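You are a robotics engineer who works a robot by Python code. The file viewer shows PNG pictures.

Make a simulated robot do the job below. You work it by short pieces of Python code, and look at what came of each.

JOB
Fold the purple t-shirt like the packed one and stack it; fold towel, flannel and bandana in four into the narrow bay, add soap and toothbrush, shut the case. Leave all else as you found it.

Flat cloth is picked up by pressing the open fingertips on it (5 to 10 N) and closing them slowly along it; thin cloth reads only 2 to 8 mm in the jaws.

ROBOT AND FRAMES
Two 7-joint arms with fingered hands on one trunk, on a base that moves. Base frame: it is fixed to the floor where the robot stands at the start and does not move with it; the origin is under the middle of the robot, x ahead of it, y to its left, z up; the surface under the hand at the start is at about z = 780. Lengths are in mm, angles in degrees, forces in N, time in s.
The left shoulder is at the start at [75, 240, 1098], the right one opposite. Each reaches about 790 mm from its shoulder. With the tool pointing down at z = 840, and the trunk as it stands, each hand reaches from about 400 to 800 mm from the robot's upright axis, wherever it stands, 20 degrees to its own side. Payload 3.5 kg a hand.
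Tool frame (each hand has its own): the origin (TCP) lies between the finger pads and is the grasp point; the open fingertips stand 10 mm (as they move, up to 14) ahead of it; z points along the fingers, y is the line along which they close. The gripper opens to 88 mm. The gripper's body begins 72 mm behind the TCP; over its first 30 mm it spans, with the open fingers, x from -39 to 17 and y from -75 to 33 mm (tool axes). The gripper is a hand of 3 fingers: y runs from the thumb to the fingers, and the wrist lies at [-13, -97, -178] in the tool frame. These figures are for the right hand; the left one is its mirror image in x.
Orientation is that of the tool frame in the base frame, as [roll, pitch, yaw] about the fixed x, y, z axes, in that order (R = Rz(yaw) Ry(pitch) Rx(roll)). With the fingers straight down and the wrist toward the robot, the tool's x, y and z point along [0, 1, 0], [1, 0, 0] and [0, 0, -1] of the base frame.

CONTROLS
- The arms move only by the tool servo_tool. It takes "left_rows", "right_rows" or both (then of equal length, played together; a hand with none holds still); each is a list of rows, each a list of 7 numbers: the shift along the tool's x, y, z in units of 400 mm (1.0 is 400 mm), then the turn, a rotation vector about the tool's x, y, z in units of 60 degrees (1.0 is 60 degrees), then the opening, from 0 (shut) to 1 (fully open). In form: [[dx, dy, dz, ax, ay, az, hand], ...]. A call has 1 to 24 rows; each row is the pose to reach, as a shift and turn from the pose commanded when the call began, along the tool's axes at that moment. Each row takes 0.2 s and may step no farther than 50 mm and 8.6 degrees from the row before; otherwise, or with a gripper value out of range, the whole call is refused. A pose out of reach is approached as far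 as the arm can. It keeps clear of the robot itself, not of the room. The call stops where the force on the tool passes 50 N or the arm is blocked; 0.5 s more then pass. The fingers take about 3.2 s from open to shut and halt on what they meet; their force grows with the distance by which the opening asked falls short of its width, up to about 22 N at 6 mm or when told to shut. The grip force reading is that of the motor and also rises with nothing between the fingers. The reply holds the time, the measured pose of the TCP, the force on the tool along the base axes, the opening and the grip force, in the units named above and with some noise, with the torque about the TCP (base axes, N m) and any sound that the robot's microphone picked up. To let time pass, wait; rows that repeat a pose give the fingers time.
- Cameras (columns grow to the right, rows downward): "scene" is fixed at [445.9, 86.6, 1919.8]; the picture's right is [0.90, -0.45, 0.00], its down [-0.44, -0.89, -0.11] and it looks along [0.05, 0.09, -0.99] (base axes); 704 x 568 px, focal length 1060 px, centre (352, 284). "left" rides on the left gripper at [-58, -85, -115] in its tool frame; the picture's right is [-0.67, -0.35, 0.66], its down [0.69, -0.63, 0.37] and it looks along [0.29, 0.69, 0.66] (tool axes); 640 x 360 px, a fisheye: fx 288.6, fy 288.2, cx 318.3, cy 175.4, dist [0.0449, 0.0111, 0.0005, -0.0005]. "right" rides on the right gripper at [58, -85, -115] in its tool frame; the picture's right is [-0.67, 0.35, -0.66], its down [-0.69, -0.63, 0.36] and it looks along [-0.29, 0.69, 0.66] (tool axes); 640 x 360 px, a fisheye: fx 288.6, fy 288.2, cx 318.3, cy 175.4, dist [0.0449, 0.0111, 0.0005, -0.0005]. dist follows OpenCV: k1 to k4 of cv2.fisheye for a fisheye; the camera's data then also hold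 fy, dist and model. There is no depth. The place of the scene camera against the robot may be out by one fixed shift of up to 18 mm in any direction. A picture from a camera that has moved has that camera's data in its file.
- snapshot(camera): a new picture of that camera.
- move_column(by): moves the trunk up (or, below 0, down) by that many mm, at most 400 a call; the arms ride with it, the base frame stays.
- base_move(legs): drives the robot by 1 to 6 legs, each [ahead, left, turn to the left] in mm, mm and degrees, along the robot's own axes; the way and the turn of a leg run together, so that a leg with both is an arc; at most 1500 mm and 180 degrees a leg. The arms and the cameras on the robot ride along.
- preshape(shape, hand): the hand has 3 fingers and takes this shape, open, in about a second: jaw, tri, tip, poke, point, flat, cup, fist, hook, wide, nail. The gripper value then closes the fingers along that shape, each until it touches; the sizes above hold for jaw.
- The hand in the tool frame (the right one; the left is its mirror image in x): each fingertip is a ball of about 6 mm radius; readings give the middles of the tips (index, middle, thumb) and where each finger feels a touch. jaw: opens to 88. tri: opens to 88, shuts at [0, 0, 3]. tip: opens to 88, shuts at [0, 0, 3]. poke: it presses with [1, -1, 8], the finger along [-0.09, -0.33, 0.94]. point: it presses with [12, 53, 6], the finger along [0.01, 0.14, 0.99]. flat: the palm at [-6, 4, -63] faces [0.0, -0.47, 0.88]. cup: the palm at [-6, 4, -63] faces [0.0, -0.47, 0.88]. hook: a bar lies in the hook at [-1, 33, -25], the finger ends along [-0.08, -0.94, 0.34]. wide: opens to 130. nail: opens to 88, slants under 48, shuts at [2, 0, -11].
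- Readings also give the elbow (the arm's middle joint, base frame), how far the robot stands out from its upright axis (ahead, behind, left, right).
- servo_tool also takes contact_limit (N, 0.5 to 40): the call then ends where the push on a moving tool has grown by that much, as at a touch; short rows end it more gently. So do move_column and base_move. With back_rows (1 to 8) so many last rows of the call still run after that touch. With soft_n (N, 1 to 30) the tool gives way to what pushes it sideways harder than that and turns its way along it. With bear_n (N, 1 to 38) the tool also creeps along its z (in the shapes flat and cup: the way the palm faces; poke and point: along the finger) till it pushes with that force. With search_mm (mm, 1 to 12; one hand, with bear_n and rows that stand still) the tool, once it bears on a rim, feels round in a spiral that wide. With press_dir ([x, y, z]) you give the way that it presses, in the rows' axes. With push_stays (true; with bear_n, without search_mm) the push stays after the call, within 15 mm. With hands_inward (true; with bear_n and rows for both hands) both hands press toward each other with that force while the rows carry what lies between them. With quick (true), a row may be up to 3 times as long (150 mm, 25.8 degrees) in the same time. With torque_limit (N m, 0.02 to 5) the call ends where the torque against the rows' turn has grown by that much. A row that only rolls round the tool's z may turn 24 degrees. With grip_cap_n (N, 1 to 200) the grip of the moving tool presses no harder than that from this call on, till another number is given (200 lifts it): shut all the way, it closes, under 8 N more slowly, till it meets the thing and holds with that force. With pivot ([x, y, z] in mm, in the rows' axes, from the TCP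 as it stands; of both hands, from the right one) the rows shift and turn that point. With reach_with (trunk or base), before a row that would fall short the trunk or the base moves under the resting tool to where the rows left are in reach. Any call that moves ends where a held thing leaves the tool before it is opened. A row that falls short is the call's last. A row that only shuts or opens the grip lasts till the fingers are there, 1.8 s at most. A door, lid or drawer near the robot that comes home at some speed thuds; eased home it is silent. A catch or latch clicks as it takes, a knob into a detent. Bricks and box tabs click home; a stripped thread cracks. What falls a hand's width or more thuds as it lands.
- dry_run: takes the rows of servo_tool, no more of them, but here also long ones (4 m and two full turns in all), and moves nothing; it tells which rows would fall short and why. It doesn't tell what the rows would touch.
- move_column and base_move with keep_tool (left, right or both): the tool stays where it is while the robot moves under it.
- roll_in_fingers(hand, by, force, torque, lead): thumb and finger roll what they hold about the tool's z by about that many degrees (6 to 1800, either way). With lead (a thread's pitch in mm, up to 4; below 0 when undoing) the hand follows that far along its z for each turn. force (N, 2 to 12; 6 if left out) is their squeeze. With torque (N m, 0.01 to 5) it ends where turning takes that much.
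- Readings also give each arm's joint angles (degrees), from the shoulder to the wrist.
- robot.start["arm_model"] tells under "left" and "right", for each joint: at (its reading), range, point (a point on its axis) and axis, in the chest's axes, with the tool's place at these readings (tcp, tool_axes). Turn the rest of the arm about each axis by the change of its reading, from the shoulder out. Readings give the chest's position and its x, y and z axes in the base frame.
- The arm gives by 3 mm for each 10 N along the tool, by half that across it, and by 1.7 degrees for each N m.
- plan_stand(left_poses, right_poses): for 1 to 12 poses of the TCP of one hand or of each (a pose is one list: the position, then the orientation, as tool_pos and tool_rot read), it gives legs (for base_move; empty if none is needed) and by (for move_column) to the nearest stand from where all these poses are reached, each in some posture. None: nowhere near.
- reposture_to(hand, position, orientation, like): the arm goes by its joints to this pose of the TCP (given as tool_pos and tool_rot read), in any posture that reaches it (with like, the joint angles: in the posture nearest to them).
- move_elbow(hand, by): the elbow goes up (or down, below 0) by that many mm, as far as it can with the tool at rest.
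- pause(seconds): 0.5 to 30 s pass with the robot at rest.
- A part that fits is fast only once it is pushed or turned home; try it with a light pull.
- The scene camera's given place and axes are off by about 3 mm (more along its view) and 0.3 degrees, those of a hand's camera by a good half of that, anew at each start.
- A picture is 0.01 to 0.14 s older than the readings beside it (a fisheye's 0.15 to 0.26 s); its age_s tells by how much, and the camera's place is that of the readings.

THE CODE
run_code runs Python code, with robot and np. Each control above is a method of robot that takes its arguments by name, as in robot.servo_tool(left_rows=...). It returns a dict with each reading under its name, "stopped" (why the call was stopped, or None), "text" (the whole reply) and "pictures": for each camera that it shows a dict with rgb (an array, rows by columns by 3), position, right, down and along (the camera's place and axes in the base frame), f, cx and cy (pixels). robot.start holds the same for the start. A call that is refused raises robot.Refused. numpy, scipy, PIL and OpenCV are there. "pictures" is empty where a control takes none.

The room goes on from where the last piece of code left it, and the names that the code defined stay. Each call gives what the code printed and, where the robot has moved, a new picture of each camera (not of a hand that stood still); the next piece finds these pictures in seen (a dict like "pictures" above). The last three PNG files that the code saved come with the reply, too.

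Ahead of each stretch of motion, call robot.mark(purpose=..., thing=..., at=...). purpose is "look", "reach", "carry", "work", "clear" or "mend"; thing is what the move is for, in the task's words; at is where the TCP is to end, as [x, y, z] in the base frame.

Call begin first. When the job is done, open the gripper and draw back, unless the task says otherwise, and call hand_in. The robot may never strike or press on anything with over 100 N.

Request:
begin()

```text
The code runs in /workdir/runs/start0.
time: 0.0
left_tool_pos: [447.5, 338.5, 988.6]
left_tool_rot: [-179.9, 0.1, 90.0]
left_wrist_force: [0.0, 0.0, 0.0]
left_wrist_torque: [0.0, 0.0, 0.0]
left_gripper_width: 87.7
left_gripper_force: 0.0
left_shape: jaw
left_fingertips: [[-5.1, 47.7, 1.6], [9.5, 50.0, 3.6], [0.6, -50.2, 0.7]]
left_joint angles: [20.6, 98.3, 2.5, 129.6, 98.6, -80.4, 73.2]
left_elbow: [128.0, 534.0, 1146.0]
right_tool_pos: [533.2, -60.5, 1005.0]
right_tool_rot: [-180.0, 0.0, 90.0]
right_wrist_force: [0.0, 0.0, 0.0]
right_wrist_torque: [0.0, 0.0, 0.0]
right_gripper_width: 87.7
right_gripper_force: 0.1
right_shape: jaw
right_fingertips: [[6.1, 49.6, 1.4], [-8.5, 50.0, 3.1], [0.3, -50.1, 1.3]]
right_joint angles: [121.6, 53.3, -95.1, 110.5, -130.2, 82.5, -114.7]
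right_elbow: [342.0, -339.0, 1251.0]
trunk travel left (down, up): [-184.0, 271.0]
robot x, y, heading: [-3.6, -1.4, -0.1]
stands out: [600.0, 230.0, 600.0, 400.0]
chest position: [31.7, 1.2, 1104.5]
chest axes: [[0.9807, -0.0002, -0.1956], [0.0, 1.0, -0.0011], [0.1956, 0.0011, 0.9807]]
at 0 s; pictures: scene, right, left
```

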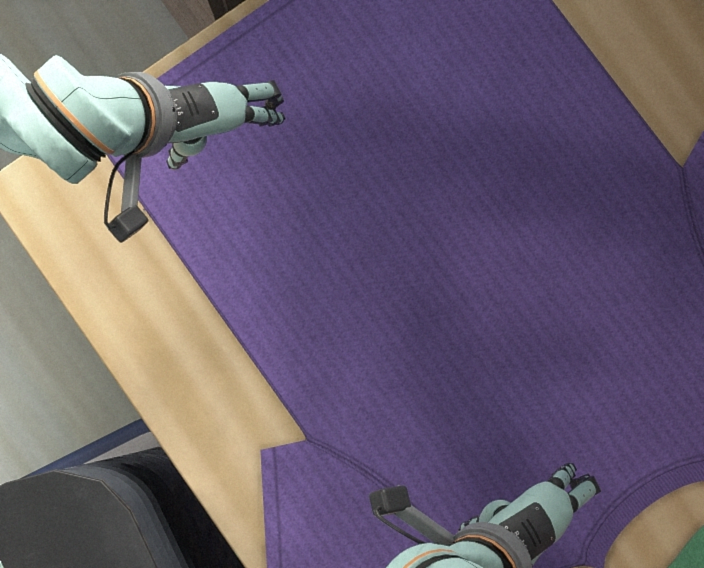

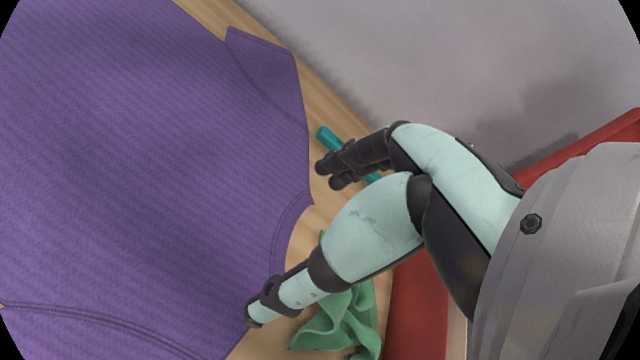

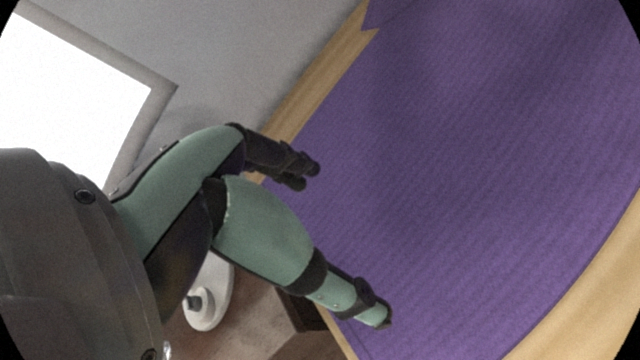

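```python
import numpy as np, cv2, json
from PIL import Image
s=robot.start
for k,v in s.items():
    if k not in('pictures','text'): print(k, v)
for k,p in s['pictures'].items():
    print(k,{a:(b if a!='rgb' else b.shape) for a,b in p.items()})
print([m for m in dir(robot) if not m.startswith('_')])
import os; print(os.getcwd(), os.listdir('.'))
```

```text
stopped None
time 0.0
left_tool_pos [447.5, 338.5, 988.6]
left_tool_rot [-179.9, 0.1, 90.0]
left_wrist_force [0.0, 0.0, 0.0]
left_wrist_torque [0.0, 0.0, 0.0]
left_gripper_width 87.7
left_gripper_force 0.0
left_shape jaw
left_fingertips [[-5.1, 47.7, 1.6], [9.5, 50.0, 3.6], [0.6, -50.2, 0.7]]
left_joint angles [20.6, 98.3, 2.5, 129.6, 98.6, -80.4, 73.2]
left_elbow [128.0, 534.0, 1146.0]
right_tool_pos [533.2, -60.5, 1005.0]
right_tool_rot [-180.0, 0.0, 90.0]
right_wrist_force [0.0, 0.0, 0.0]
right_wrist_torque [0.0, 0.0, 0.0]
right_gripper_width 87.7
right_gripper_force 0.1
right_shape jaw
right_fingertips [[6.1, 49.6, 1.4], [-8.5, 50.0, 3.1], [0.3, -50.1, 1.3]]
right_joint angles [121.6, 53.3, -95.1, 110.5, -130.2, 82.5, -114.7]
right_elbow [342.0, -339.0, 1251.0]
trunk travel left (down, up) [-184.0, 271.0]
robot x, y, heading [-3.6, -1.4, -0.1]
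stands out [600.0, 230.0, 600.0, 400.0]
chest position [31.7, 1.2, 1104.5]
chest axes [[0.9807, -0.0002, -0.1956], [0.0, 1.0, -0.0011], [0.1956, 0.0011, 0.9807]]
arm_model {'left': {'at': [20.57, 98.3, 2.54, 129.58, 98.62, -80.45, 73.2], 'range': [[-66.0, 170.0], [-23.0, 147.0], [-147.0, 147.0], [2.0, 144.0], [-164.0, 164.0], [-164.0, 164.0], [-172.0, 172.0]], 'point': [[36.2, 171.8, 0.9], [43.2, 238.8, 2.2], [48.0, 327.9, 16.2], [85.9, 532.7, 59.8], [165.6, 487.4, 87.9], [296.6, 348.8, 125.6], [337.7, 348.9, 89.0]], 'axis': [[0.0012, -0.955, -0.2965], [0.9352, -0.104, 0.3385], [-0.0536, -0.9865, -0.155], [0.3912, 0.122, -0.9122], [-0.6739, 0.713, -0.1936], [-0.9244, -0.2504, -0.2876], [-0.7475, -0.0008, 0.6643]], 'slides': [False, False, False, False, False, False, False], 'tcp': [426.7, 336.3, -29.7], 'tool_axes': [[-0.0003, 1.0, 0.0008], [0.9804, 0.0002, 0.1972], [0.1972, 0.0008, -0.9804]]}, 'right': {'at': [121.62, 53.27, -95.12, 110.47, -130.18, 82.54, -114.74], 'range': [[-66.0, 170.0], [-23.0, 147.0], [-147.0, 147.0], [2.0, 144.0], [-164.0, 164.0], [-164.0, 164.0], [-172.0, 172.0]], 'point': [[36.3, -174.2, 0.5], [53.2, -232.7, 29.5], [115.2, -272.2, 81.9], [275.6, -340.3, 203.9], [324.6, -257.9, 199.7], [377.4, -75.6, 157.7], [418.5, -75.6, 121.2]], 'axis': [[-0.0008, -0.9557, 0.2945], [0.527, -0.2507, -0.8121], [0.6864, -0.4379, 0.5806], [-0.4802, 0.3268, 0.814], [0.2716, 0.9378, -0.2163], [-0.1477, 0.3641, -0.9196], [0.748, 0.0009, -0.6637]], 'slides': [False, False, False, False, False, False, False], 'tcp': [507.5, -62.7, 2.6], 'tool_axes': [[0.0004, 1.0, 0.0018], [0.9802, -0.0008, 0.1979], [0.1979, 0.0017, -0.9802]]}}
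scene {'position': array([ 445.9,   86.6, 1919.8]), 'right': array([ 0.8951, -0.446 ,  0.    ]), 'down': array([-0.4435, -0.8901, -0.1055]), 'along': array([ 0.0471,  0.0944, -0.9944]), 'f': 1059.9, 'cx': 352.0, 'cy': 284.0, 'age_s': 0.077, 'rgb': (568, 704, 3)}
right {'position': array([ 448.1,   -2.2, 1120.3]), 'right': array([ 0.3488, -0.6699,  0.6554]), 'down': array([-0.6305, -0.6851, -0.3648]), 'along': array([ 0.6934, -0.286 , -0.6613]), 'f': 288.6, 'cx': 318.3, 'cy': 175.4, 'fy': 288.2, 'dist': array([ 0.0449,  0.0111,  0.0005, -0.0005]), 'model': 'fisheye', 'age_s': 0.16, 'rgb': (360, 640, 3)}
left {'position': array([ 363. ,  280.7, 1103.4]), 'right': array([-0.3497, -0.6707, -0.6542]), 'down': array([-0.6304,  0.6849, -0.3654]), 'along': array([ 0.6931,  0.2847, -0.6623]), 'f': 288.6, 'cx': 318.3, 'cy': 175.4, 'fy': 288.2, 'dist': array([ 0.0449,  0.0111,  0.0005, -0.0005]), 'model': 'fisheye', 'age_s': 0.181, 'rgb': (360, 640, 3)}
['Refused', 'start']
/workdir/runs/start0 ['now.json', '.link', '.new', '.mark', '.shown', 'printed.txt', 'pics']
at 0 s; pictures: none, as the robot has not moved
```

```python
from scipy.spatial.transform import Rotation as Rot
def proj(p,P):
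    P=np.asarray(P,float); d=P-p['position']
    x=d@p['right']; y=d@p['down']; z=d@p['along']
    if 'dist' in p and p.get('model')=='fisheye':
        r=np.hypot(x,y); th=np.arctan2(r,z); k=p['dist']
        td=th*(1+k[0]*th**2+k[1]*th**4+k[2]*th**6+k[3]*th**8)
        s=td/np.maximum(r,1e-9)
        u=p['f']*x*s+p['cx']; v=p['fy']*y*s+p['cy']
        bad=th>1.45
    else:
        u=p['f']*x/z+p['cx']; v=p['f']*y/z+p['cy']; bad=z<=0
    u=np.where(bad,-1e4,u); v=np.where(bad,-1e4,v)
    return np.stack([u,v],-1)
def ray(p,u,v):
    if 'dist' in p and p.get('model')=='fisheye':
        a=(u-p['cx'])/p['f']; b=(v-p['cy'])/p['fy']; td=np.hypot(a,b); k=p['dist']; th=td
        for i in range(20):
            th=td/(1+k[0]*th**2+k[1]*th**4+k[2]*th**6+k[3]*th**8)
        s=np.sin(th)/max(td,1e-9); c=np.array([a*s,b*s,np.cos(th)])
    else:
        c=np.array([(u-p['cx'])/p['f'],(v-p['cy'])/p['f'],1.]); c/=np.linalg.norm(c)
    d=c[0]*p['right']+c[1]*p['down']+c[2]*p['along']
    return d/np.linalg.norm(d)
def bp(p,u,v,z=780):
    d=ray(p,u,v); t=(z-p['position'][2])/d[2]; return np.round(p['position']+t*d,1)
def tri(obs):
    A=np.zeros((3,3)); b=np.zeros(3)
    for p,u,v in obs:
        d=ray(p,u,v); M=np.eye(3)-np.outer(d,d); A+=M; b+=M@p['position']
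    X=np.linalg.solve(A,b)
    res=[float(np.linalg.norm(np.cross(X-p['position'],ray(p,u,v)))) for p,u,v in obs]
    return np.round(X,1),np.round(res,1)
def topdown(p,xr=(150,1150),yr=(-900,700),z=780,s=0.8,grid=100):
    # up = +x, left = +y
    W=int((yr[1]-yr[0])*s); H=int((xr[1]-xr[0])*s)
    Y=yr[1]-(np.arange(W)+.5)/s; X=xr[1]-(np.arange(H)+.5)/s
    XX,YY=np.meshgrid(X,Y,indexing='ij')
    uv=proj(p,np.stack([XX,YY,np.full_like(XX,z)],-1)).astype(np.float32)
    im=cv2.remap(np.ascontiguousarray(p['rgb']),uv[...,0],uv[...,1],cv2.INTER_CUBIC)
    if grid:
        ov=im.copy()
        for x in range(int(np.ceil(xr[0]/grid))*grid,int(xr[1])+1,grid):
            r=int((xr[1]-x)*s); cv2.line(ov,(0,r),(W,r),(255,255,255),1)
        for y in range(int(np.ceil(yr[0]/grid))*grid,int(yr[1])+1,grid):
            c=int((yr[1]-y)*s); cv2.line(ov,(c,0),(c,H),(255,255,255),1)
        im=cv2.addWeighted(ov,.3,im,.7,0)
        for x in range(int(np.ceil(xr[0]/grid))*grid,int(xr[1])+1,grid):
            r=int((xr[1]-x)*s); cv2.putText(im,str(x),(2,r-2),0,.4,(255,255,0),1)
        for y in range(int(np.ceil(yr[0]/grid))*grid,int(yr[1])+1,grid):
            c=int((yr[1]-y)*s); cv2.putText(im,str(y),(c+2,12),0,.4,(255,255,0),1)
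    return im
def save(im,n): Image.fromarray(im).save(n)
def big(p,n,k=2,box=None):
    im=p['rgb']
    if box: im=im[box[1]:box[3],box[0]:box[2]]
    save(cv2.resize(im,None,fx=k,fy=k,interpolation=cv2.INTER_CUBIC),n)
P0=robot.start['pictures']
save(topdown(P0['scene']),'a.png'); save(topdown(P0['right']),'b.png'); save(topdown(P0['left']),'c.png')
```

```text
at 0 s; pictures: a.png, b.png, c.png
```

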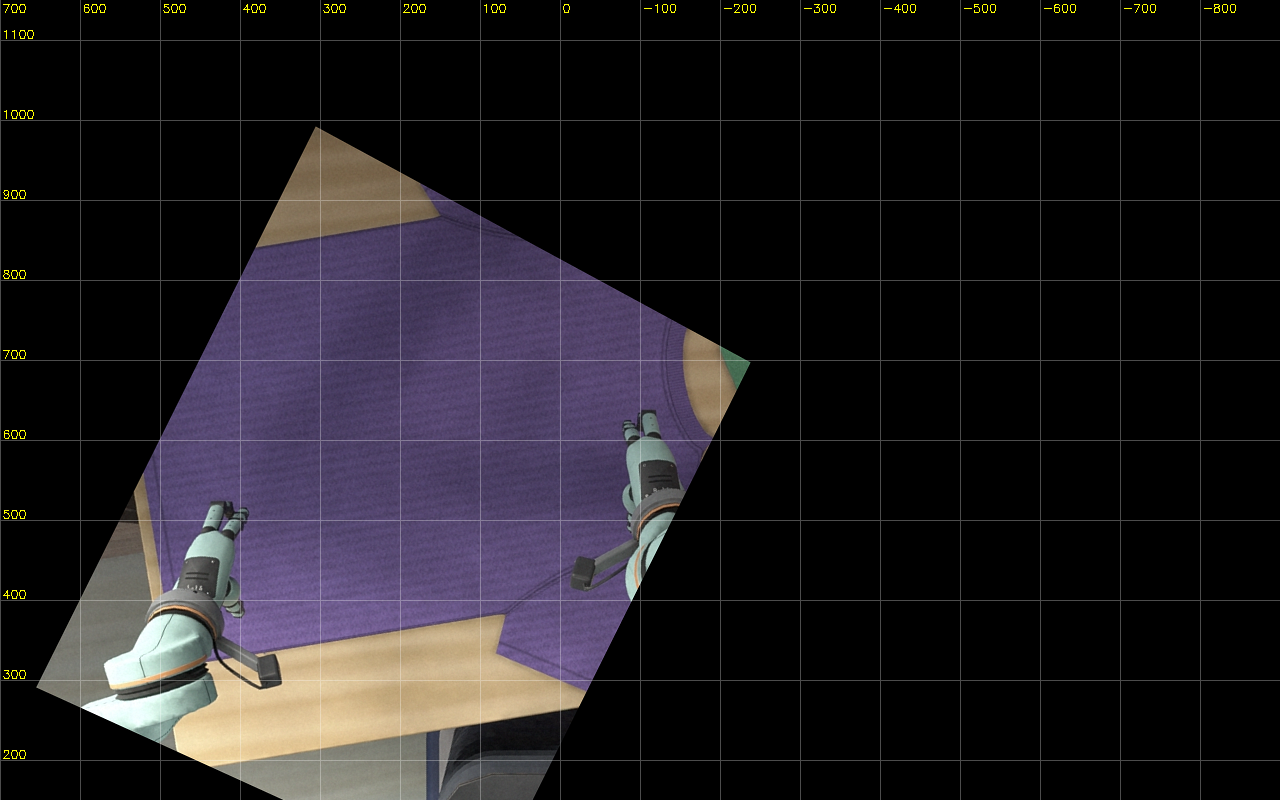

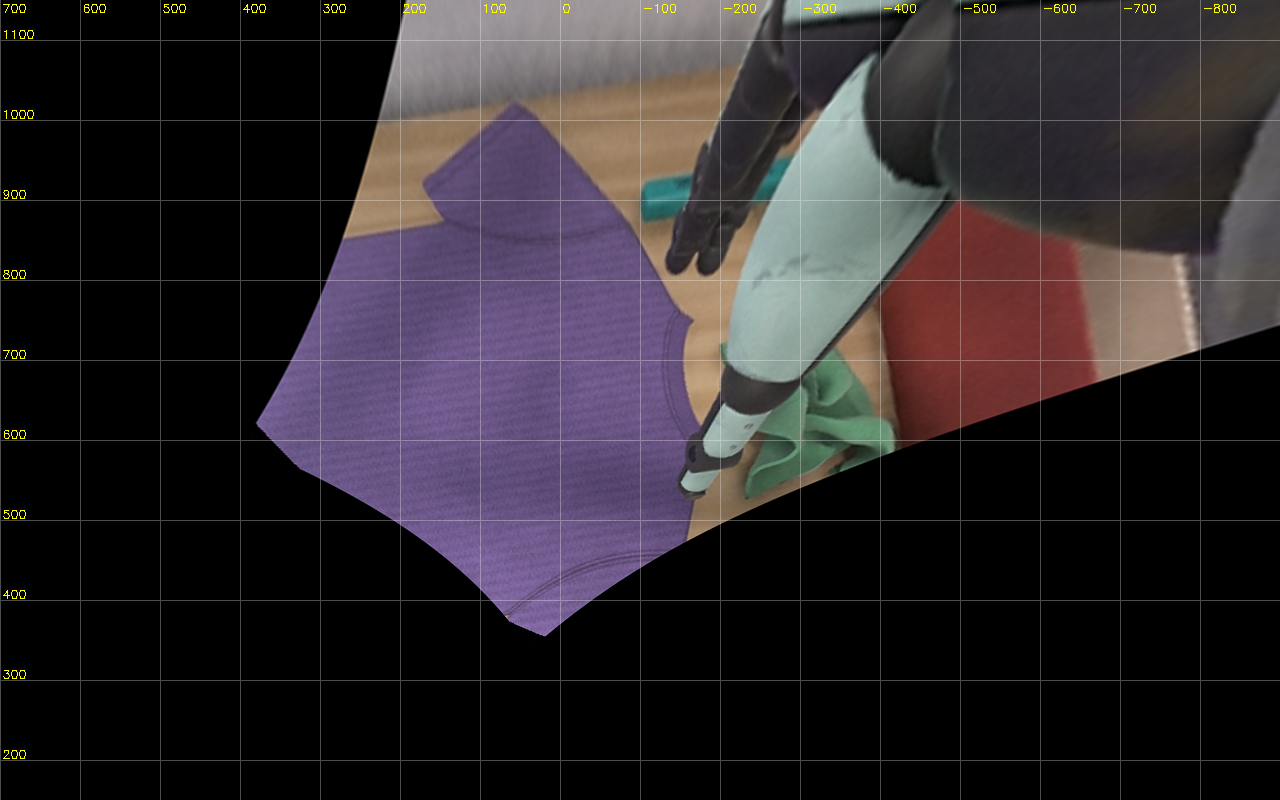

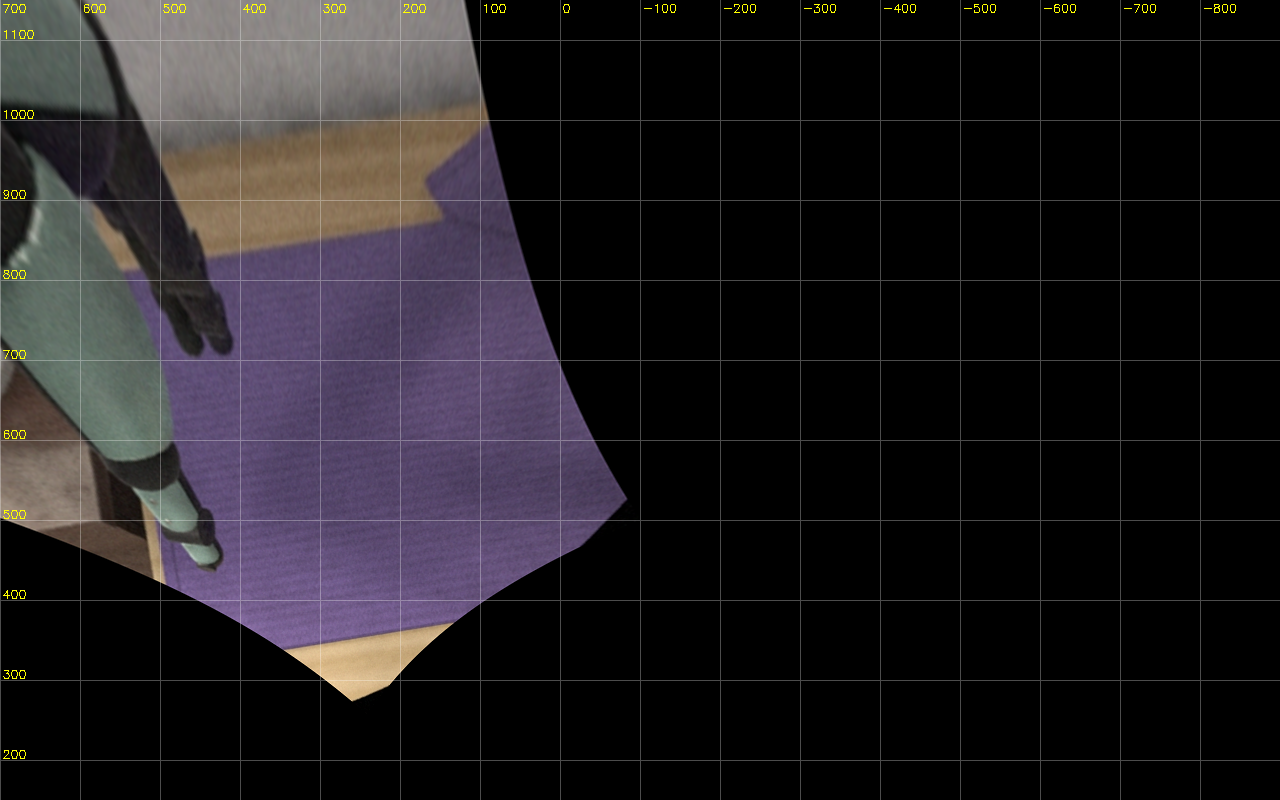

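```python
from scipy.spatial.transform import Slerp
R0=np.array([[0,1,0],[1,0,0],[0,0,-1.]]).T
def Rz(a): return Rot.from_euler('z',a,degrees=True).as_matrix()
def Rx(a): return Rot.from_euler('x',a,degrees=True).as_matrix()
def Ry(a): return Rot.from_euler('y',a,degrees=True).as_matrix()
def Rof(rpy): return Rot.from_euler('xyz',rpy,degrees=True).as_matrix()
def rpy(R): return [round(float(a),2) for a in Rot.from_matrix(R).as_euler('xyz',degrees=True)]
def down(az=0,fwd=0,side=0):
    # az: heading of tool y; fwd>0: fingers tip toward heading; side>0: fingers tip to the left of heading
    return Rz(az)@Ry(-fwd)@Rx(side)@R0
S=dict(robot.start); OP={'left':1.0,'right':1.0}; LOG=[]
def upd(r):
    for k,v in r.items():
        if k!='pictures': S[k]=v
    LOG.append(r.get('text'))
    return r
def pose(h): return np.array(S[h+'_tool_pos'],float),Rof(S[h+'_tool_rot'])
def st(hs=('left','right')):
    print('t',S['time'],'stopped',S['stopped'],'base',S['robot x, y, heading'],'trunk',S['trunk travel left (down, up)'])
    for h in hs:
        print(' ',h,S[h+'_tool_pos'],S[h+'_tool_rot'],'F',S[h+'_wrist_force'],'w',S[h+'_gripper_width'],'g',S[h+'_gripper_force'],'elb',S[h+'_elbow'],'q',S[h+'_joint angles'])
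def ang(Ra,Rb): return np.degrees(Rot.from_matrix(Ra.T@Rb).magnitude())
def plan(keys,v=45,w=8.0,start=None,nmin=None):
    # keys: {hand:[(pos,R,open),...]} equal length; returns {hand:[(pos,R,open)...]} one per row
    cur={h:(start[h] if start else pose(h)+(OP[h],)) for h in keys}; out={h:[] for h in keys}
    n=len(next(iter(keys.values())))
    for i in range(n):
        tg={}
        for h in keys:
            k=keys[h][i]
            if k is None: k=cur[h]
            tg[h]=(np.array(k[0],float) if k[0] is not None else cur[h][0], k[1] if k[1] is not None else cur[h][1], k[2] if len(k)>2 and k[2] is not None else cur[h][2])
        vi=v[i] if isinstance(v,(list,tuple)) else v
        m=max(max(int(np.ceil(np.linalg.norm(tg[h][0]-cur[h][0])/vi-1e-6)),int(np.ceil(ang(cur[h][1],tg[h][1])/w-1e-6)),1) for h in keys)
        if nmin: m=max(m,nmin[i])
        for h in keys:
            sl=Slerp([0,1],Rot.from_matrix([cur[h][1],tg[h][1]]))
            for j in range(1,m+1):
                t=j/m; out[h].append((cur[h][0]+(tg[h][0]-cur[h][0])*t,sl(t).as_matrix(),cur[h][2]+(tg[h][2]-cur[h][2])*t))
        cur=tg
    return out
def torows(seq,p0,Rr):
    return [[float(a) for a in list(Rr.T@(p-p0)/400)+list(np.degrees(Rot.from_matrix(Rr.T@R).as_rotvec())/60)+[min(1,max(0,o))]] for p,R,o in seq]
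def play(pl,**kw):
    n=len(next(iter(pl.values()))); nc=int(np.ceil(n/24)); sz=int(np.ceil(n/nc))
    for a in range(0,n,sz):
        args={h+'_rows':torows(pl[h][a:a+sz],*pose(h)) for h in pl}
        r=upd(robot.servo_tool(**args,**kw))
        for h in pl: OP[h]=pl[h][a:a+sz][-1][2]
        if r['stopped']: print('STOPPED:',r['stopped']); break
        err={h:float(np.linalg.norm(pose(h)[0]-pl[h][a:a+sz][-1][0])) for h in pl}
        if max(err.values())>6 and 'bear_n' not in kw and 'soft_n' not in kw:
            print('SHORT',err,r['text'][:400]); break
    return r
def go(left=None,right=None,v=45,w=8.0,nmin=None,**kw):
    keys={h:k for h,k in(('left',left),('right',right)) if k}
    return play(plan(keys,v,w,nmin=nmin),**kw)
def dry(left=None,right=None):
    args={}
    for h,k in(('left',left),('right',right)):
        if k: args[h+'_rows']=torows([(np.array(a[0],float),a[1],1.0) for a in k],*pose(h))
    r=robot.dry_run(**args); print(r['text']); return r
def camof(h,p,R):
    ref=P0[h]; p0=np.array(robot.start[h+'_tool_pos']); Rr=Rof(robot.start[h+'_tool_rot'])
    c=dict(ref); c['position']=np.array(p)+R@(Rr.T@(ref['position']-p0))
    for k in('right','down','along'): c[k]=R@(Rr.T@ref[k])
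    return c
c=camof('right',[480,-430,1260],down(-40,10))
for uv in[(20,20),(20,340),(300,20),(300,180),(230,340),(160,180)]: print(uv,bp(c,*uv))
dry(right=[([480,-430,1260],down(-40,10))])
```

```text
(20, 20) [1155.1  -80.8  780. ]
(20, 340) [ 448. -252.  780.]
(300, 20) [ 2261.  -1439.7   780. ]
(300, 180) [  864.2 -1005.9   780. ]
(230, 340) [ 412.3 -645.1  780. ]
(160, 180) [ 777.5 -521.6  780. ]
every row is in reach
right fingertips at the last pose, as now bent (base frame): [[519.0, -459.0, 1268.0], [511.0, -470.0, 1267.0], [441.0, -400.0, 1252.0]]
at 0 s; pictures: scene
```

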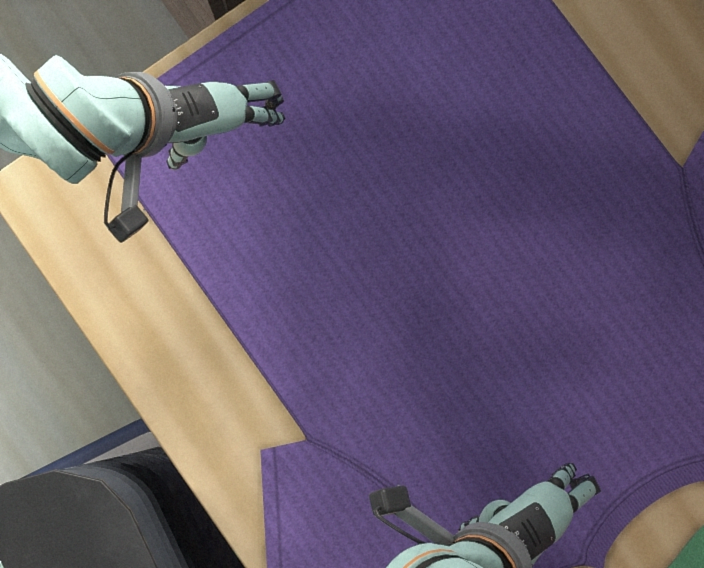

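```python
robot.mark(purpose="look",thing="the case and the packed t-shirt",at=[480,-470,1260])
r=go(right=[([510,-200,1160],down(-18,4),1),([480,-470,1260],down(-48,10),1)])
st()
L1=r['pictures']; print(L1.keys())
big(L1['right'],'a.png',2)
save(topdown(L1['right'],xr=(200,1300),yr=(-1400,200)),'b.png')
```

```text
t 3.5 stopped None base [-3.6, -1.4, -0.1] trunk [-184.0, 271.0]
  left [447.1, 337.9, 989.1] [-179.8, 0.1, 90.0] F [-0.1, -1.8, 3.4] w 87.7 g 0.2 elb [128.0, 534.0, 1146.0] q [20.6, 98.3, 2.4, 129.4, 98.8, -80.4, 73.0]
  right [478.5, -471.6, 1260.5] [170.0, -0.1, 42.0] F [0.0, 0.6, 1.0] w 87.7 g 0.1 elb [153.0, -485.0, 1277.0] q [157.2, 96.4, -110.5, 93.6, -148.0, 123.5, -161.3]
dict_keys([])
Traceback (most recent call last):
  File "code4", line 5, in <module>
    big(L1['right'],'a.png',2)
        ~~^^^^^^^^^
KeyError: 'right'
at 4 s; pictures: scene, right
```

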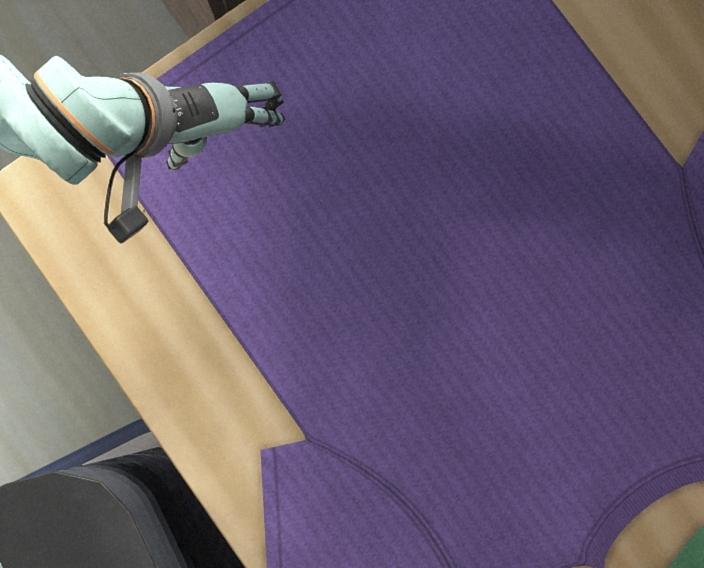

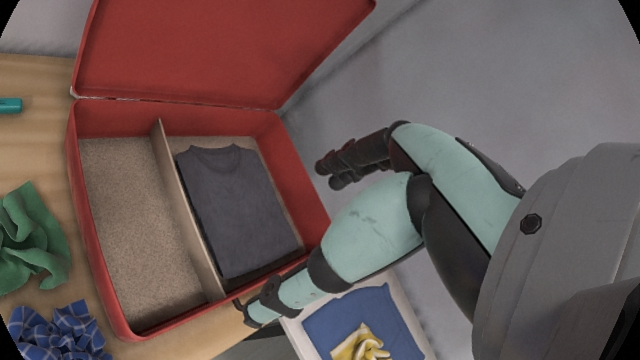

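```python
L1=dict(seen)
def avg(cam,n=4):
    ps=[robot.snapshot(camera=cam)['pictures'][cam] for i in range(n)]
    p=dict(ps[-1]); p['rgb']=np.mean([q['rgb'].astype(float) for q in ps],0).round().astype(np.uint8); return p
A1=avg('right')
big(A1,'a.png',2.4)
save(topdown(A1,xr=(100,1300),yr=(-1400,200)),'b.png')
big(A1,'c.png',6,(150,120,330,310))
```

```text
at 4 s; pictures: a.png, b.png, c.png
```

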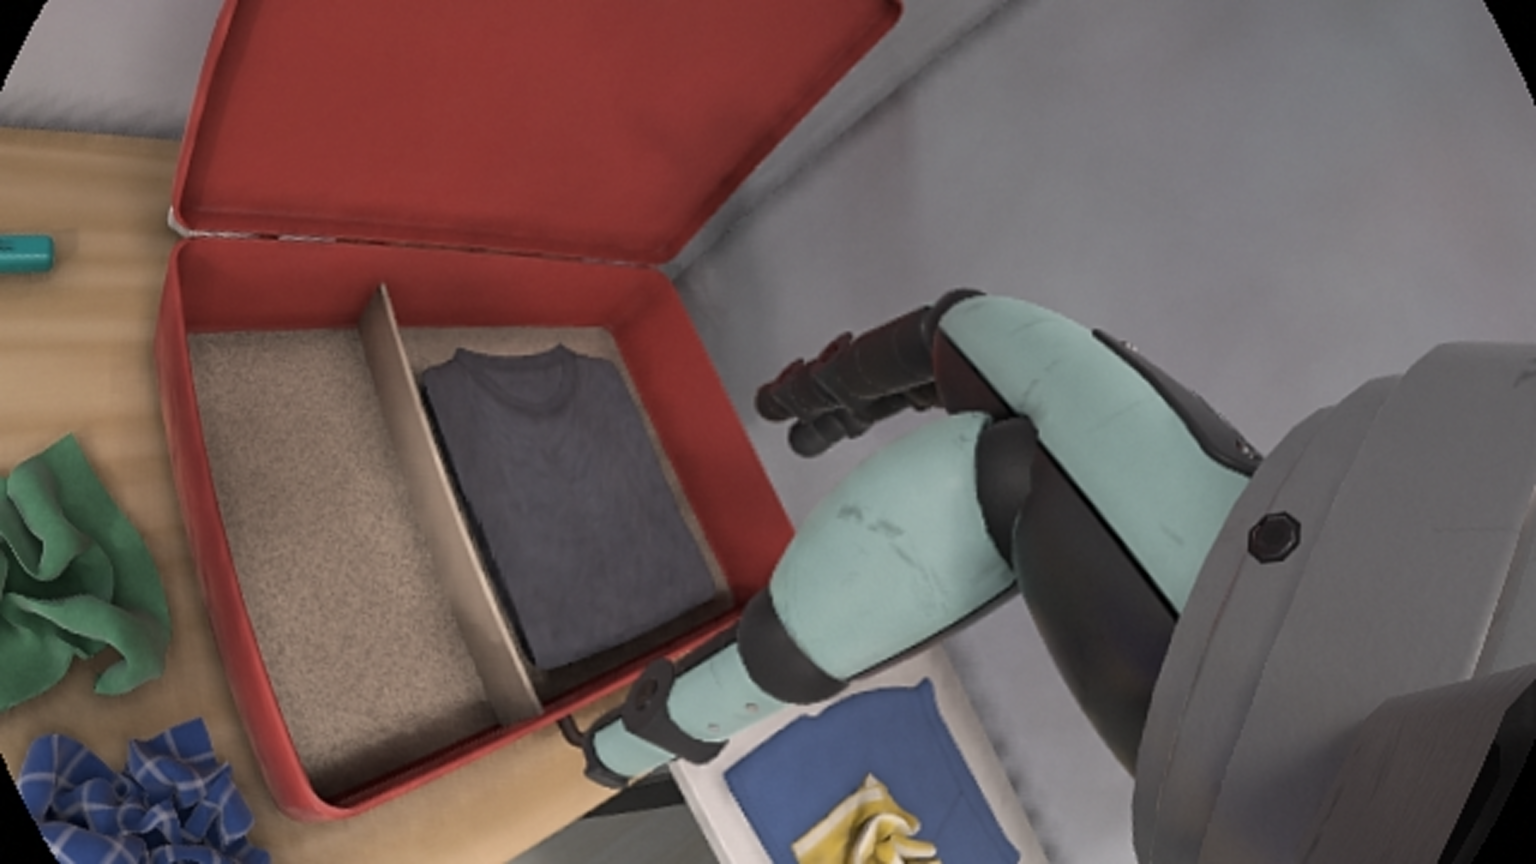

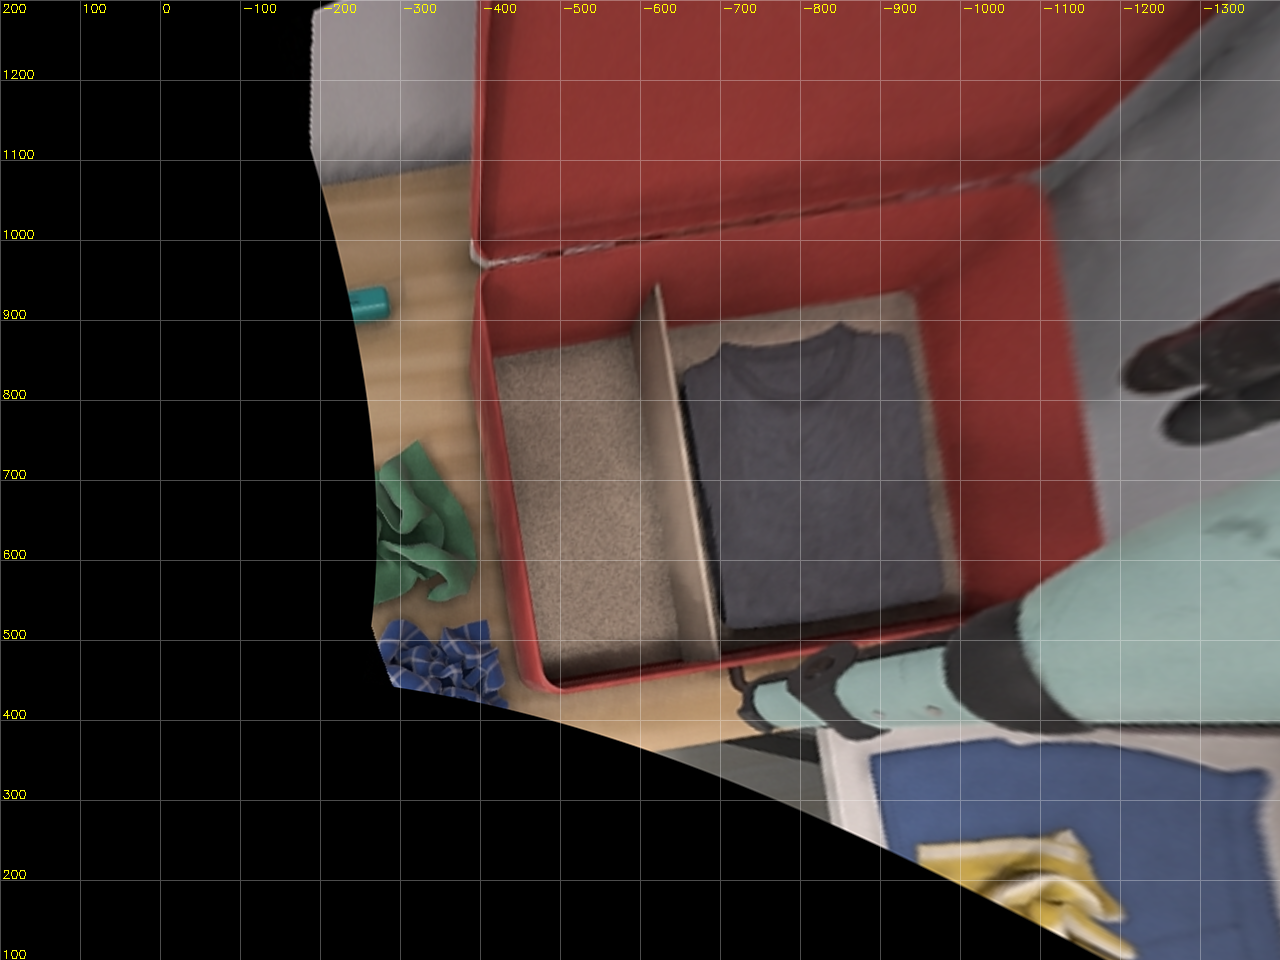

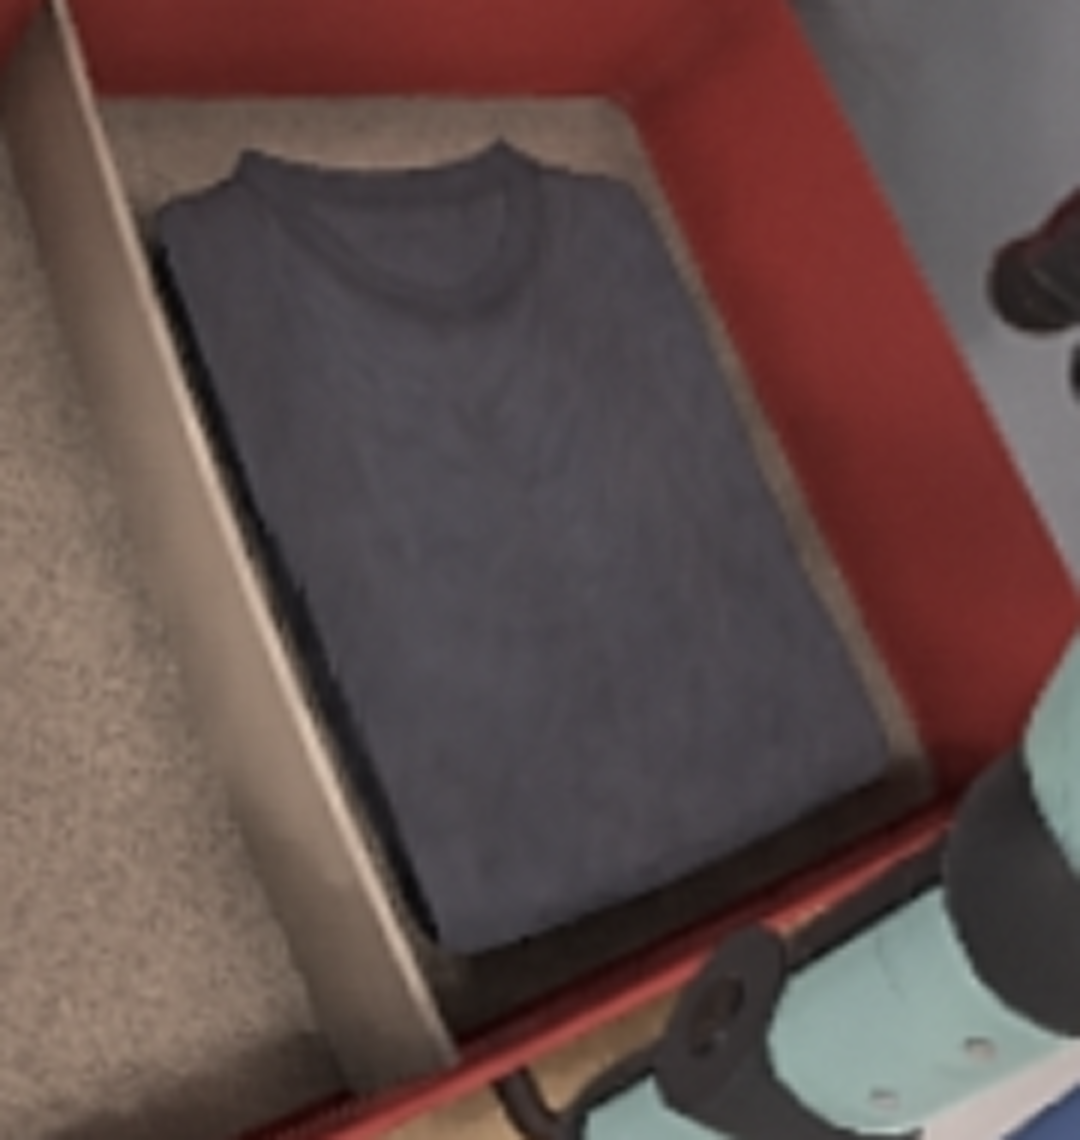

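```python
AM=robot.start['arm_model']
def chest(): return np.array(S['chest position'],float),np.array(S['chest axes'],float).T
def fk(h,q,ch=None):
    m=AM[h]; cp,cR=ch if ch else chest()
    T=np.eye(3); t=np.zeros(3); pts=[]; axs=[]
    for i in range(7):
        a=np.array(m['axis'][i]); a=a/np.linalg.norm(a); p=np.array(m['point'][i])
        pts.append(cp+cR@(T@p+t)); axs.append(cR@T@a)
        Ri=Rot.from_rotvec(a*np.radians(q[i]-m['at'][i])).as_matrix()
        t=T@(p-Ri@p)+t; T=T@Ri
    return cp+cR@(T@np.array(m['tcp'])+t), cR@T@np.array(m['tool_axes']).T, np.array(pts), np.array(axs)
p,R,pts,ax=fk('right',S['right_joint angles']); print(p,rpy(R)); print(pts.round())
print(S['chest position'],S['chest axes'])
for pos,Rr in[([400,-560,1230],down(-105,5)),([380,-560,1200],down(-115,5))]:
    c=camof('right',pos,Rr)
    print([ (uv,bp(c,*uv,z=550)[:2]) for uv in[(20,20),(20,340),(300,20),(300,180),(230,340),(160,180)]])
    dry(right=[(pos,Rr)])
```

```text
[ 474.29898117 -473.01513334 1263.17821808] [169.84, -0.3, 42.05]
[[  67. -174. 1098.]
 [  81. -230. 1132.]
 [  96. -311. 1171.]
 [ 152. -487. 1276.]
 [ 229. -472. 1332.]
 [ 379. -388. 1421.]
 [ 407. -418. 1384.]]
[30.9, 0.0, 1104.5] [[0.9808, 0.0, -0.1949], [0.0, 1.0, 0.0], [0.1949, 0.0, 0.9808]]
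[((20, 20), array([ 1166.4, -1126.8])), ((20, 340), array([ 587.4, -390.6])), ((300, 20), array([  242.4, -2624.7])), ((300, 180), array([  -44. , -1248.6])), ((230, 340), array([  91.2, -570.3])), ((160, 180), array([ 446. , -926.3]))]
right hand would fall short: row 1 (row 1: joint 1, 5 at its end (1 is at the shoulder); short by 55.0 mm and 26.0 degrees; another posture of the arm reaches the last pose; with reach_with the robot looks for a place from which the rows are in reach)
right fingertips at the last pose, as now bent (base frame): [[392.0, -608.0, 1233.0], [378.0, -605.0, 1232.0], [413.0, -511.0, 1225.0]]
[((20, 20), array([ 1014.8, -1222.6])), ((20, 340), array([ 589.3, -428.5])), ((300, 20), array([ -110.6, -2487.2])), ((300, 180), array([ -152.1, -1135.8])), ((230, 340), array([  89.3, -515.8])), ((160, 180), array([ 365.9, -912.3]))]
right hand would fall short: row 1 (row 1: joint 1, 5 at its end (1 is at the shoulder); short by 82.0 mm and 38.0 degrees; another posture of the arm reaches the last pose; with reach_with the robot looks for a place from which the rows are in reach)
right fingertips at the last pose, as now bent (base frame): [[364.0, -606.0, 1203.0], [350.0, -601.0, 1202.0], [401.0, -514.0, 1195.0]]
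at 4 s; pictures: scene
```

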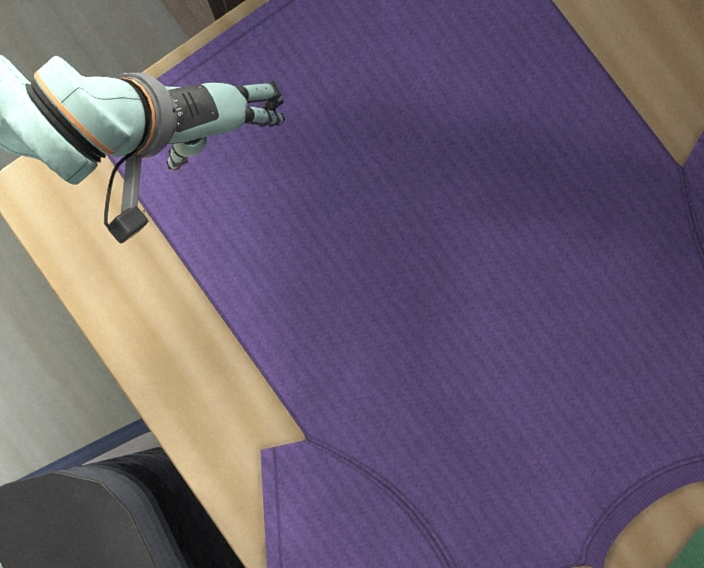

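```python
def ik(h,p,R,q0,ch=None,it=80,center=0.0):
    q=np.array(q0,float); rg=np.array(AM[h]['range']); lo=rg[:,0]+3; hi=rg[:,1]-3
    for k in range(it):
        pc,Rc,pts,ax=fk(h,q,ch)
        e=np.r_[np.array(p)-pc,200*Rot.from_matrix(R@Rc.T).as_rotvec()]
        if np.linalg.norm(e)<0.5 and (center==0 or k>15): break
        J=np.r_[np.cross(ax,pc-pts).T,200*ax.T]
        Wt=np.ones(7)
        for _ in range(3):
            Jw=J*Wt; Jp=Jw.T@np.linalg.inv(Jw@Jw.T+100*np.eye(6))
            dq=np.degrees(Jp@e)*Wt
            if center:
                g=-center*((q-(lo+hi)/2)/((hi-lo)/2))**3*10
                dq+=(np.eye(7)-Jp@Jw)@g*Wt
            bl=((q<=lo)&(dq<0))|((q>=hi)&(dq>0))
            if not (bl&(Wt>0)).any(): break
            Wt[bl]=0
        m=np.abs(dq).max()
        if m>12: dq*=12/m
        q=np.clip(q+dq,lo,hi)
    return q,float(np.linalg.norm(e)),pts
TA=9.1
def T(u,v,z=780): 
    a=np.radians(TA); return np.array([u*np.cos(a)-v*np.sin(a),u*np.sin(a)+v*np.cos(a),z])
def UV(p):
    a=np.radians(TA); return np.round([p[0]*np.cos(a)+p[1]*np.sin(a),-p[0]*np.sin(a)+p[1]*np.cos(a),p[2]],1)
def PS(p,R): return [float(a) for a in p]+rpy(R)
for fw in(0,15):
    r=robot.plan_stand(left_poses=[PS(T(870,390,785),down(TA,fw)),PS(T(650,390,785),down(TA,fw))],right_poses=[PS(T(870,-170,785),down(TA,fw)),PS(T(650,-170,785),down(TA,fw))])
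    print(r['text'])
for pos,Rr in[([330,-600,1120],down(-90,0)),([300,-620,1150],down(-85,-5)),([280,-600,1150],down(-70,-10))]:
    c=camof('right',pos,Rr)
    print([ (uv,bp(c,*uv,z=550)[:2]) for uv in[(20,20),(20,340),(300,20),(300,180),(230,340),(160,180)]])
    dry(right=[(pos,Rr)])
```

```text
legs: [[150.0, 75.0, 0.0]]
by: -100.0
legs: [[150.0, 75.0, 0.0]]
by: -100.0
[((20, 20), array([1078.2, -826. ])), ((20, 340), array([ 458.1, -350.7])), ((300, 20), array([  617.1, -1965.4])), ((300, 180), array([  142.3, -1154.2])), ((230, 340), array([  85.4, -613.6])), ((160, 180), array([ 455.7, -820.2]))]
right hand would fall short: row 1 (row 1: joint 1, 5 at its end (1 is at the shoulder); short by 147.0 mm and 27.0 degrees; another posture of the arm reaches the last pose; with reach_with the robot looks for a place from which the rows are in reach)
right fingertips at the last pose, as now bent (base frame): [[335.0, -649.0, 1119.0], [321.0, -650.0, 1118.0], [330.0, -550.0, 1120.0]]
[((20, 20), array([1073.1, -732.9])), ((20, 340), array([ 405.7, -293.6])), ((300, 20), array([  662.8, -1754.5])), ((300, 180), array([  161.1, -1123.8])), ((230, 340), array([  39.8, -608.3])), ((160, 180), array([ 441.7, -782.4]))]
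right hand would fall short: row 1 (row 1: joint 1, 5 at its end (1 is at the shoulder); short by 162.0 mm and 25.0 degrees; another posture of the arm reaches the last pose; with reach_with the robot looks for a place from which the rows are in reach)
right fingertips at the last pose, as now bent (base frame): [[309.0, -668.0, 1145.0], [295.0, -670.0, 1144.0], [295.0, -570.0, 1154.0]]
[((20, 20), array([1024.7, -460.3])), ((20, 340), array([ 278.7, -196. ])), ((300, 20), array([  833.9, -1425.6])), ((300, 180), array([  260.6, -1042.7])), ((230, 340), array([   5.5, -607.6])), ((160, 180), array([ 438.5, -667.9]))]
right hand would fall short: row 1 (row 1: joint 1, 5, 7 at its end (1 is at the shoulder); short by 165.0 mm and 19.0 degrees; another posture of the arm reaches the last pose; with reach_with the robot looks for a place from which the rows are in reach)
right fingertips at the last pose, as now bent (base frame): [[301.0, -643.0, 1141.0], [288.0, -648.0, 1139.0], [263.0, -553.0, 1159.0]]
at 4 s; pictures: scene
```

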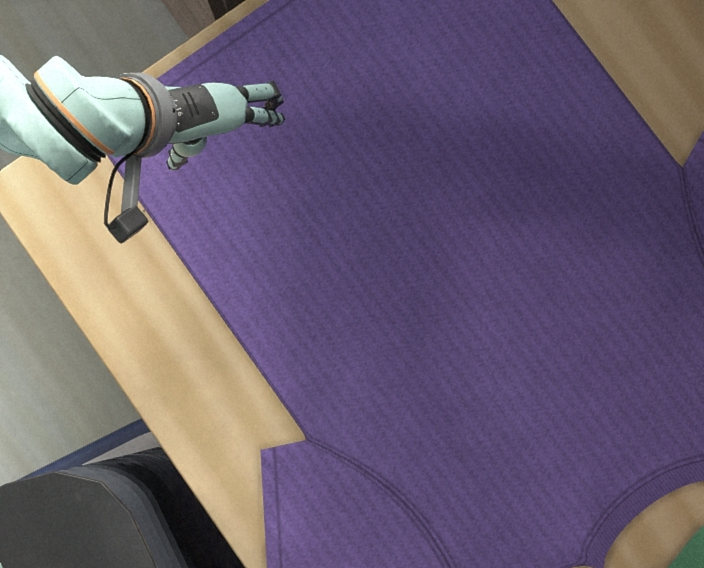

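```python
for fw in(0,20,35):
  for x in(740,780,820,860,900):
    r=robot.plan_stand(left_poses=[PS([x,280,785],down(0,fw))],right_poses=[PS([x,-280,785],down(0,fw))])
    print(fw,x,r['text'].replace('\n',' '))
for x in(260,300,340,380,420):
    r=robot.plan_stand(left_poses=[PS([x,280,785],down(0,0))],right_poses=[PS([x,-280,785],down(0,0))])
    print(x,r['text'].replace('\n',' '))
for pos,Rr in[([330,-600,1150],down(-100,0)),([300,-560,1180],down(-110,0))]:
  for q0 in([20,98,-2,129,-98,80,-73],[50,96,0,94,-148,100,-100],S['right_joint angles']):
    q,e,pts=ik('right',pos,Rr,q0,center=0.5); print(q.round(),round(e,1),pts[3].round())
```

```text
0 740 legs: [[75.0, 0.0, 0.0]] by: -100.0
0 780 legs: [[150.0, 0.0, 0.0]] by: -100.0
0 820 legs: [[150.0, 0.0, 0.0]] by: -100.0
0 860 legs: [[150.0, 0.0, 0.0]] by: -100.0
0 900 legs: [[150.0, 0.0, 0.0]] by: -100.0
20 740 legs: [] by: -100.0
20 780 legs: [[75.0, 0.0, 0.0]] by: -100.0
20 820 legs: [[75.0, 0.0, 0.0]] by: -100.0
20 860 legs: [[150.0, 0.0, 0.0]] by: -100.0
20 900 legs: [[150.0, 0.0, 0.0]] by: -100.0
35 740 legs: [] by: -100.0
35 780 legs: [[75.0, 0.0, 0.0]] by: -100.0
35 820 legs: [[75.0, 0.0, 0.0]] by: -100.0
35 860 legs: [[150.0, 0.0, 0.0]] by: -100.0
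35 900 legs: [[150.0, 0.0, 0.0]] by: -100.0
260 legs: [] by: 100.0
300 legs: [] by: 100.0
340 legs: [] by: 100.0
380 legs: [] by: 0.0
420 legs: [] by: 0.0
[ -63.   99.  100.   91. -161.  161. -154.] 89.5 [  50. -528. 1199.]
[  39.  137.  -29.   97. -122.  115. -124.] 0.1 [  51. -460. 1306.]
[ 167.  101. -144.   77. -161.  147. -153.] 66.6 [ 135. -502. 1252.]
[ -63.   92.  106.  104. -161.  161. -142.] 87.2 [  17. -528. 1192.]
[  38.  144.  -26.  101. -121.  127. -122.] 0.1 [  37. -434. 1328.]
[ 167.   96. -144.   76. -161.  157. -151.] 103.1 [ 146. -489. 1274.]
at 4 s; pictures: scene
```

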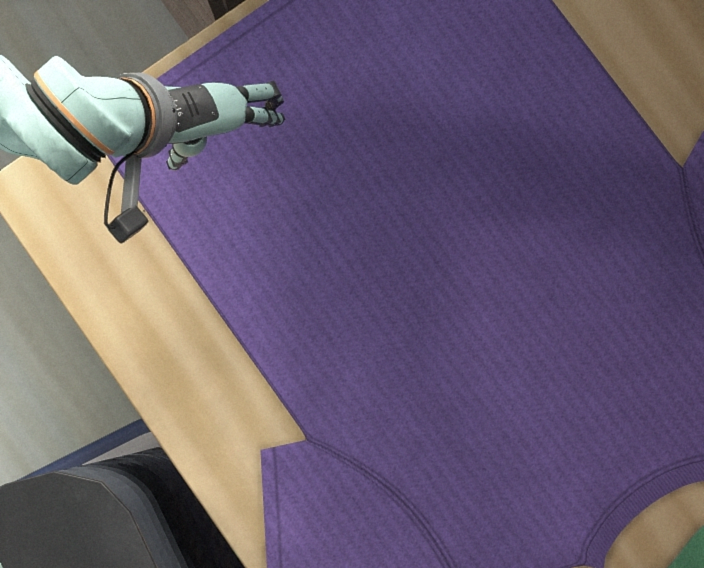

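```python
robot.mark(purpose="look",thing="the side table with the towel",at=[330,-590,1150])
r=upd(robot.reposture_to(hand='right',position=[330,-590,1150],orientation=rpy(down(-108,4)),like=[39,137,-29,97,-122,115,-124]))
st(['right'])
A2=avg('right')
big(A2,'a.png',2.4)
save(topdown(A2,xr=(-400,800),yr=(-1500,-100),z=600),'b.png')
```

```text
t 6.7 stopped None base [-3.6, -1.4, -0.1] trunk [-184.0, 271.0]
  right [329.9, -590.1, 1150.3] [175.8, 0.1, -18.1] F [2.4, -0.2, 1.1] w 87.7 g 0.0 elb [63.0, -452.0, 1314.0] q [32.7, 138.0, -23.9, 98.6, -126.9, 122.4, -118.5]
at 7 s; pictures: scene, right, a.png, b.png
```

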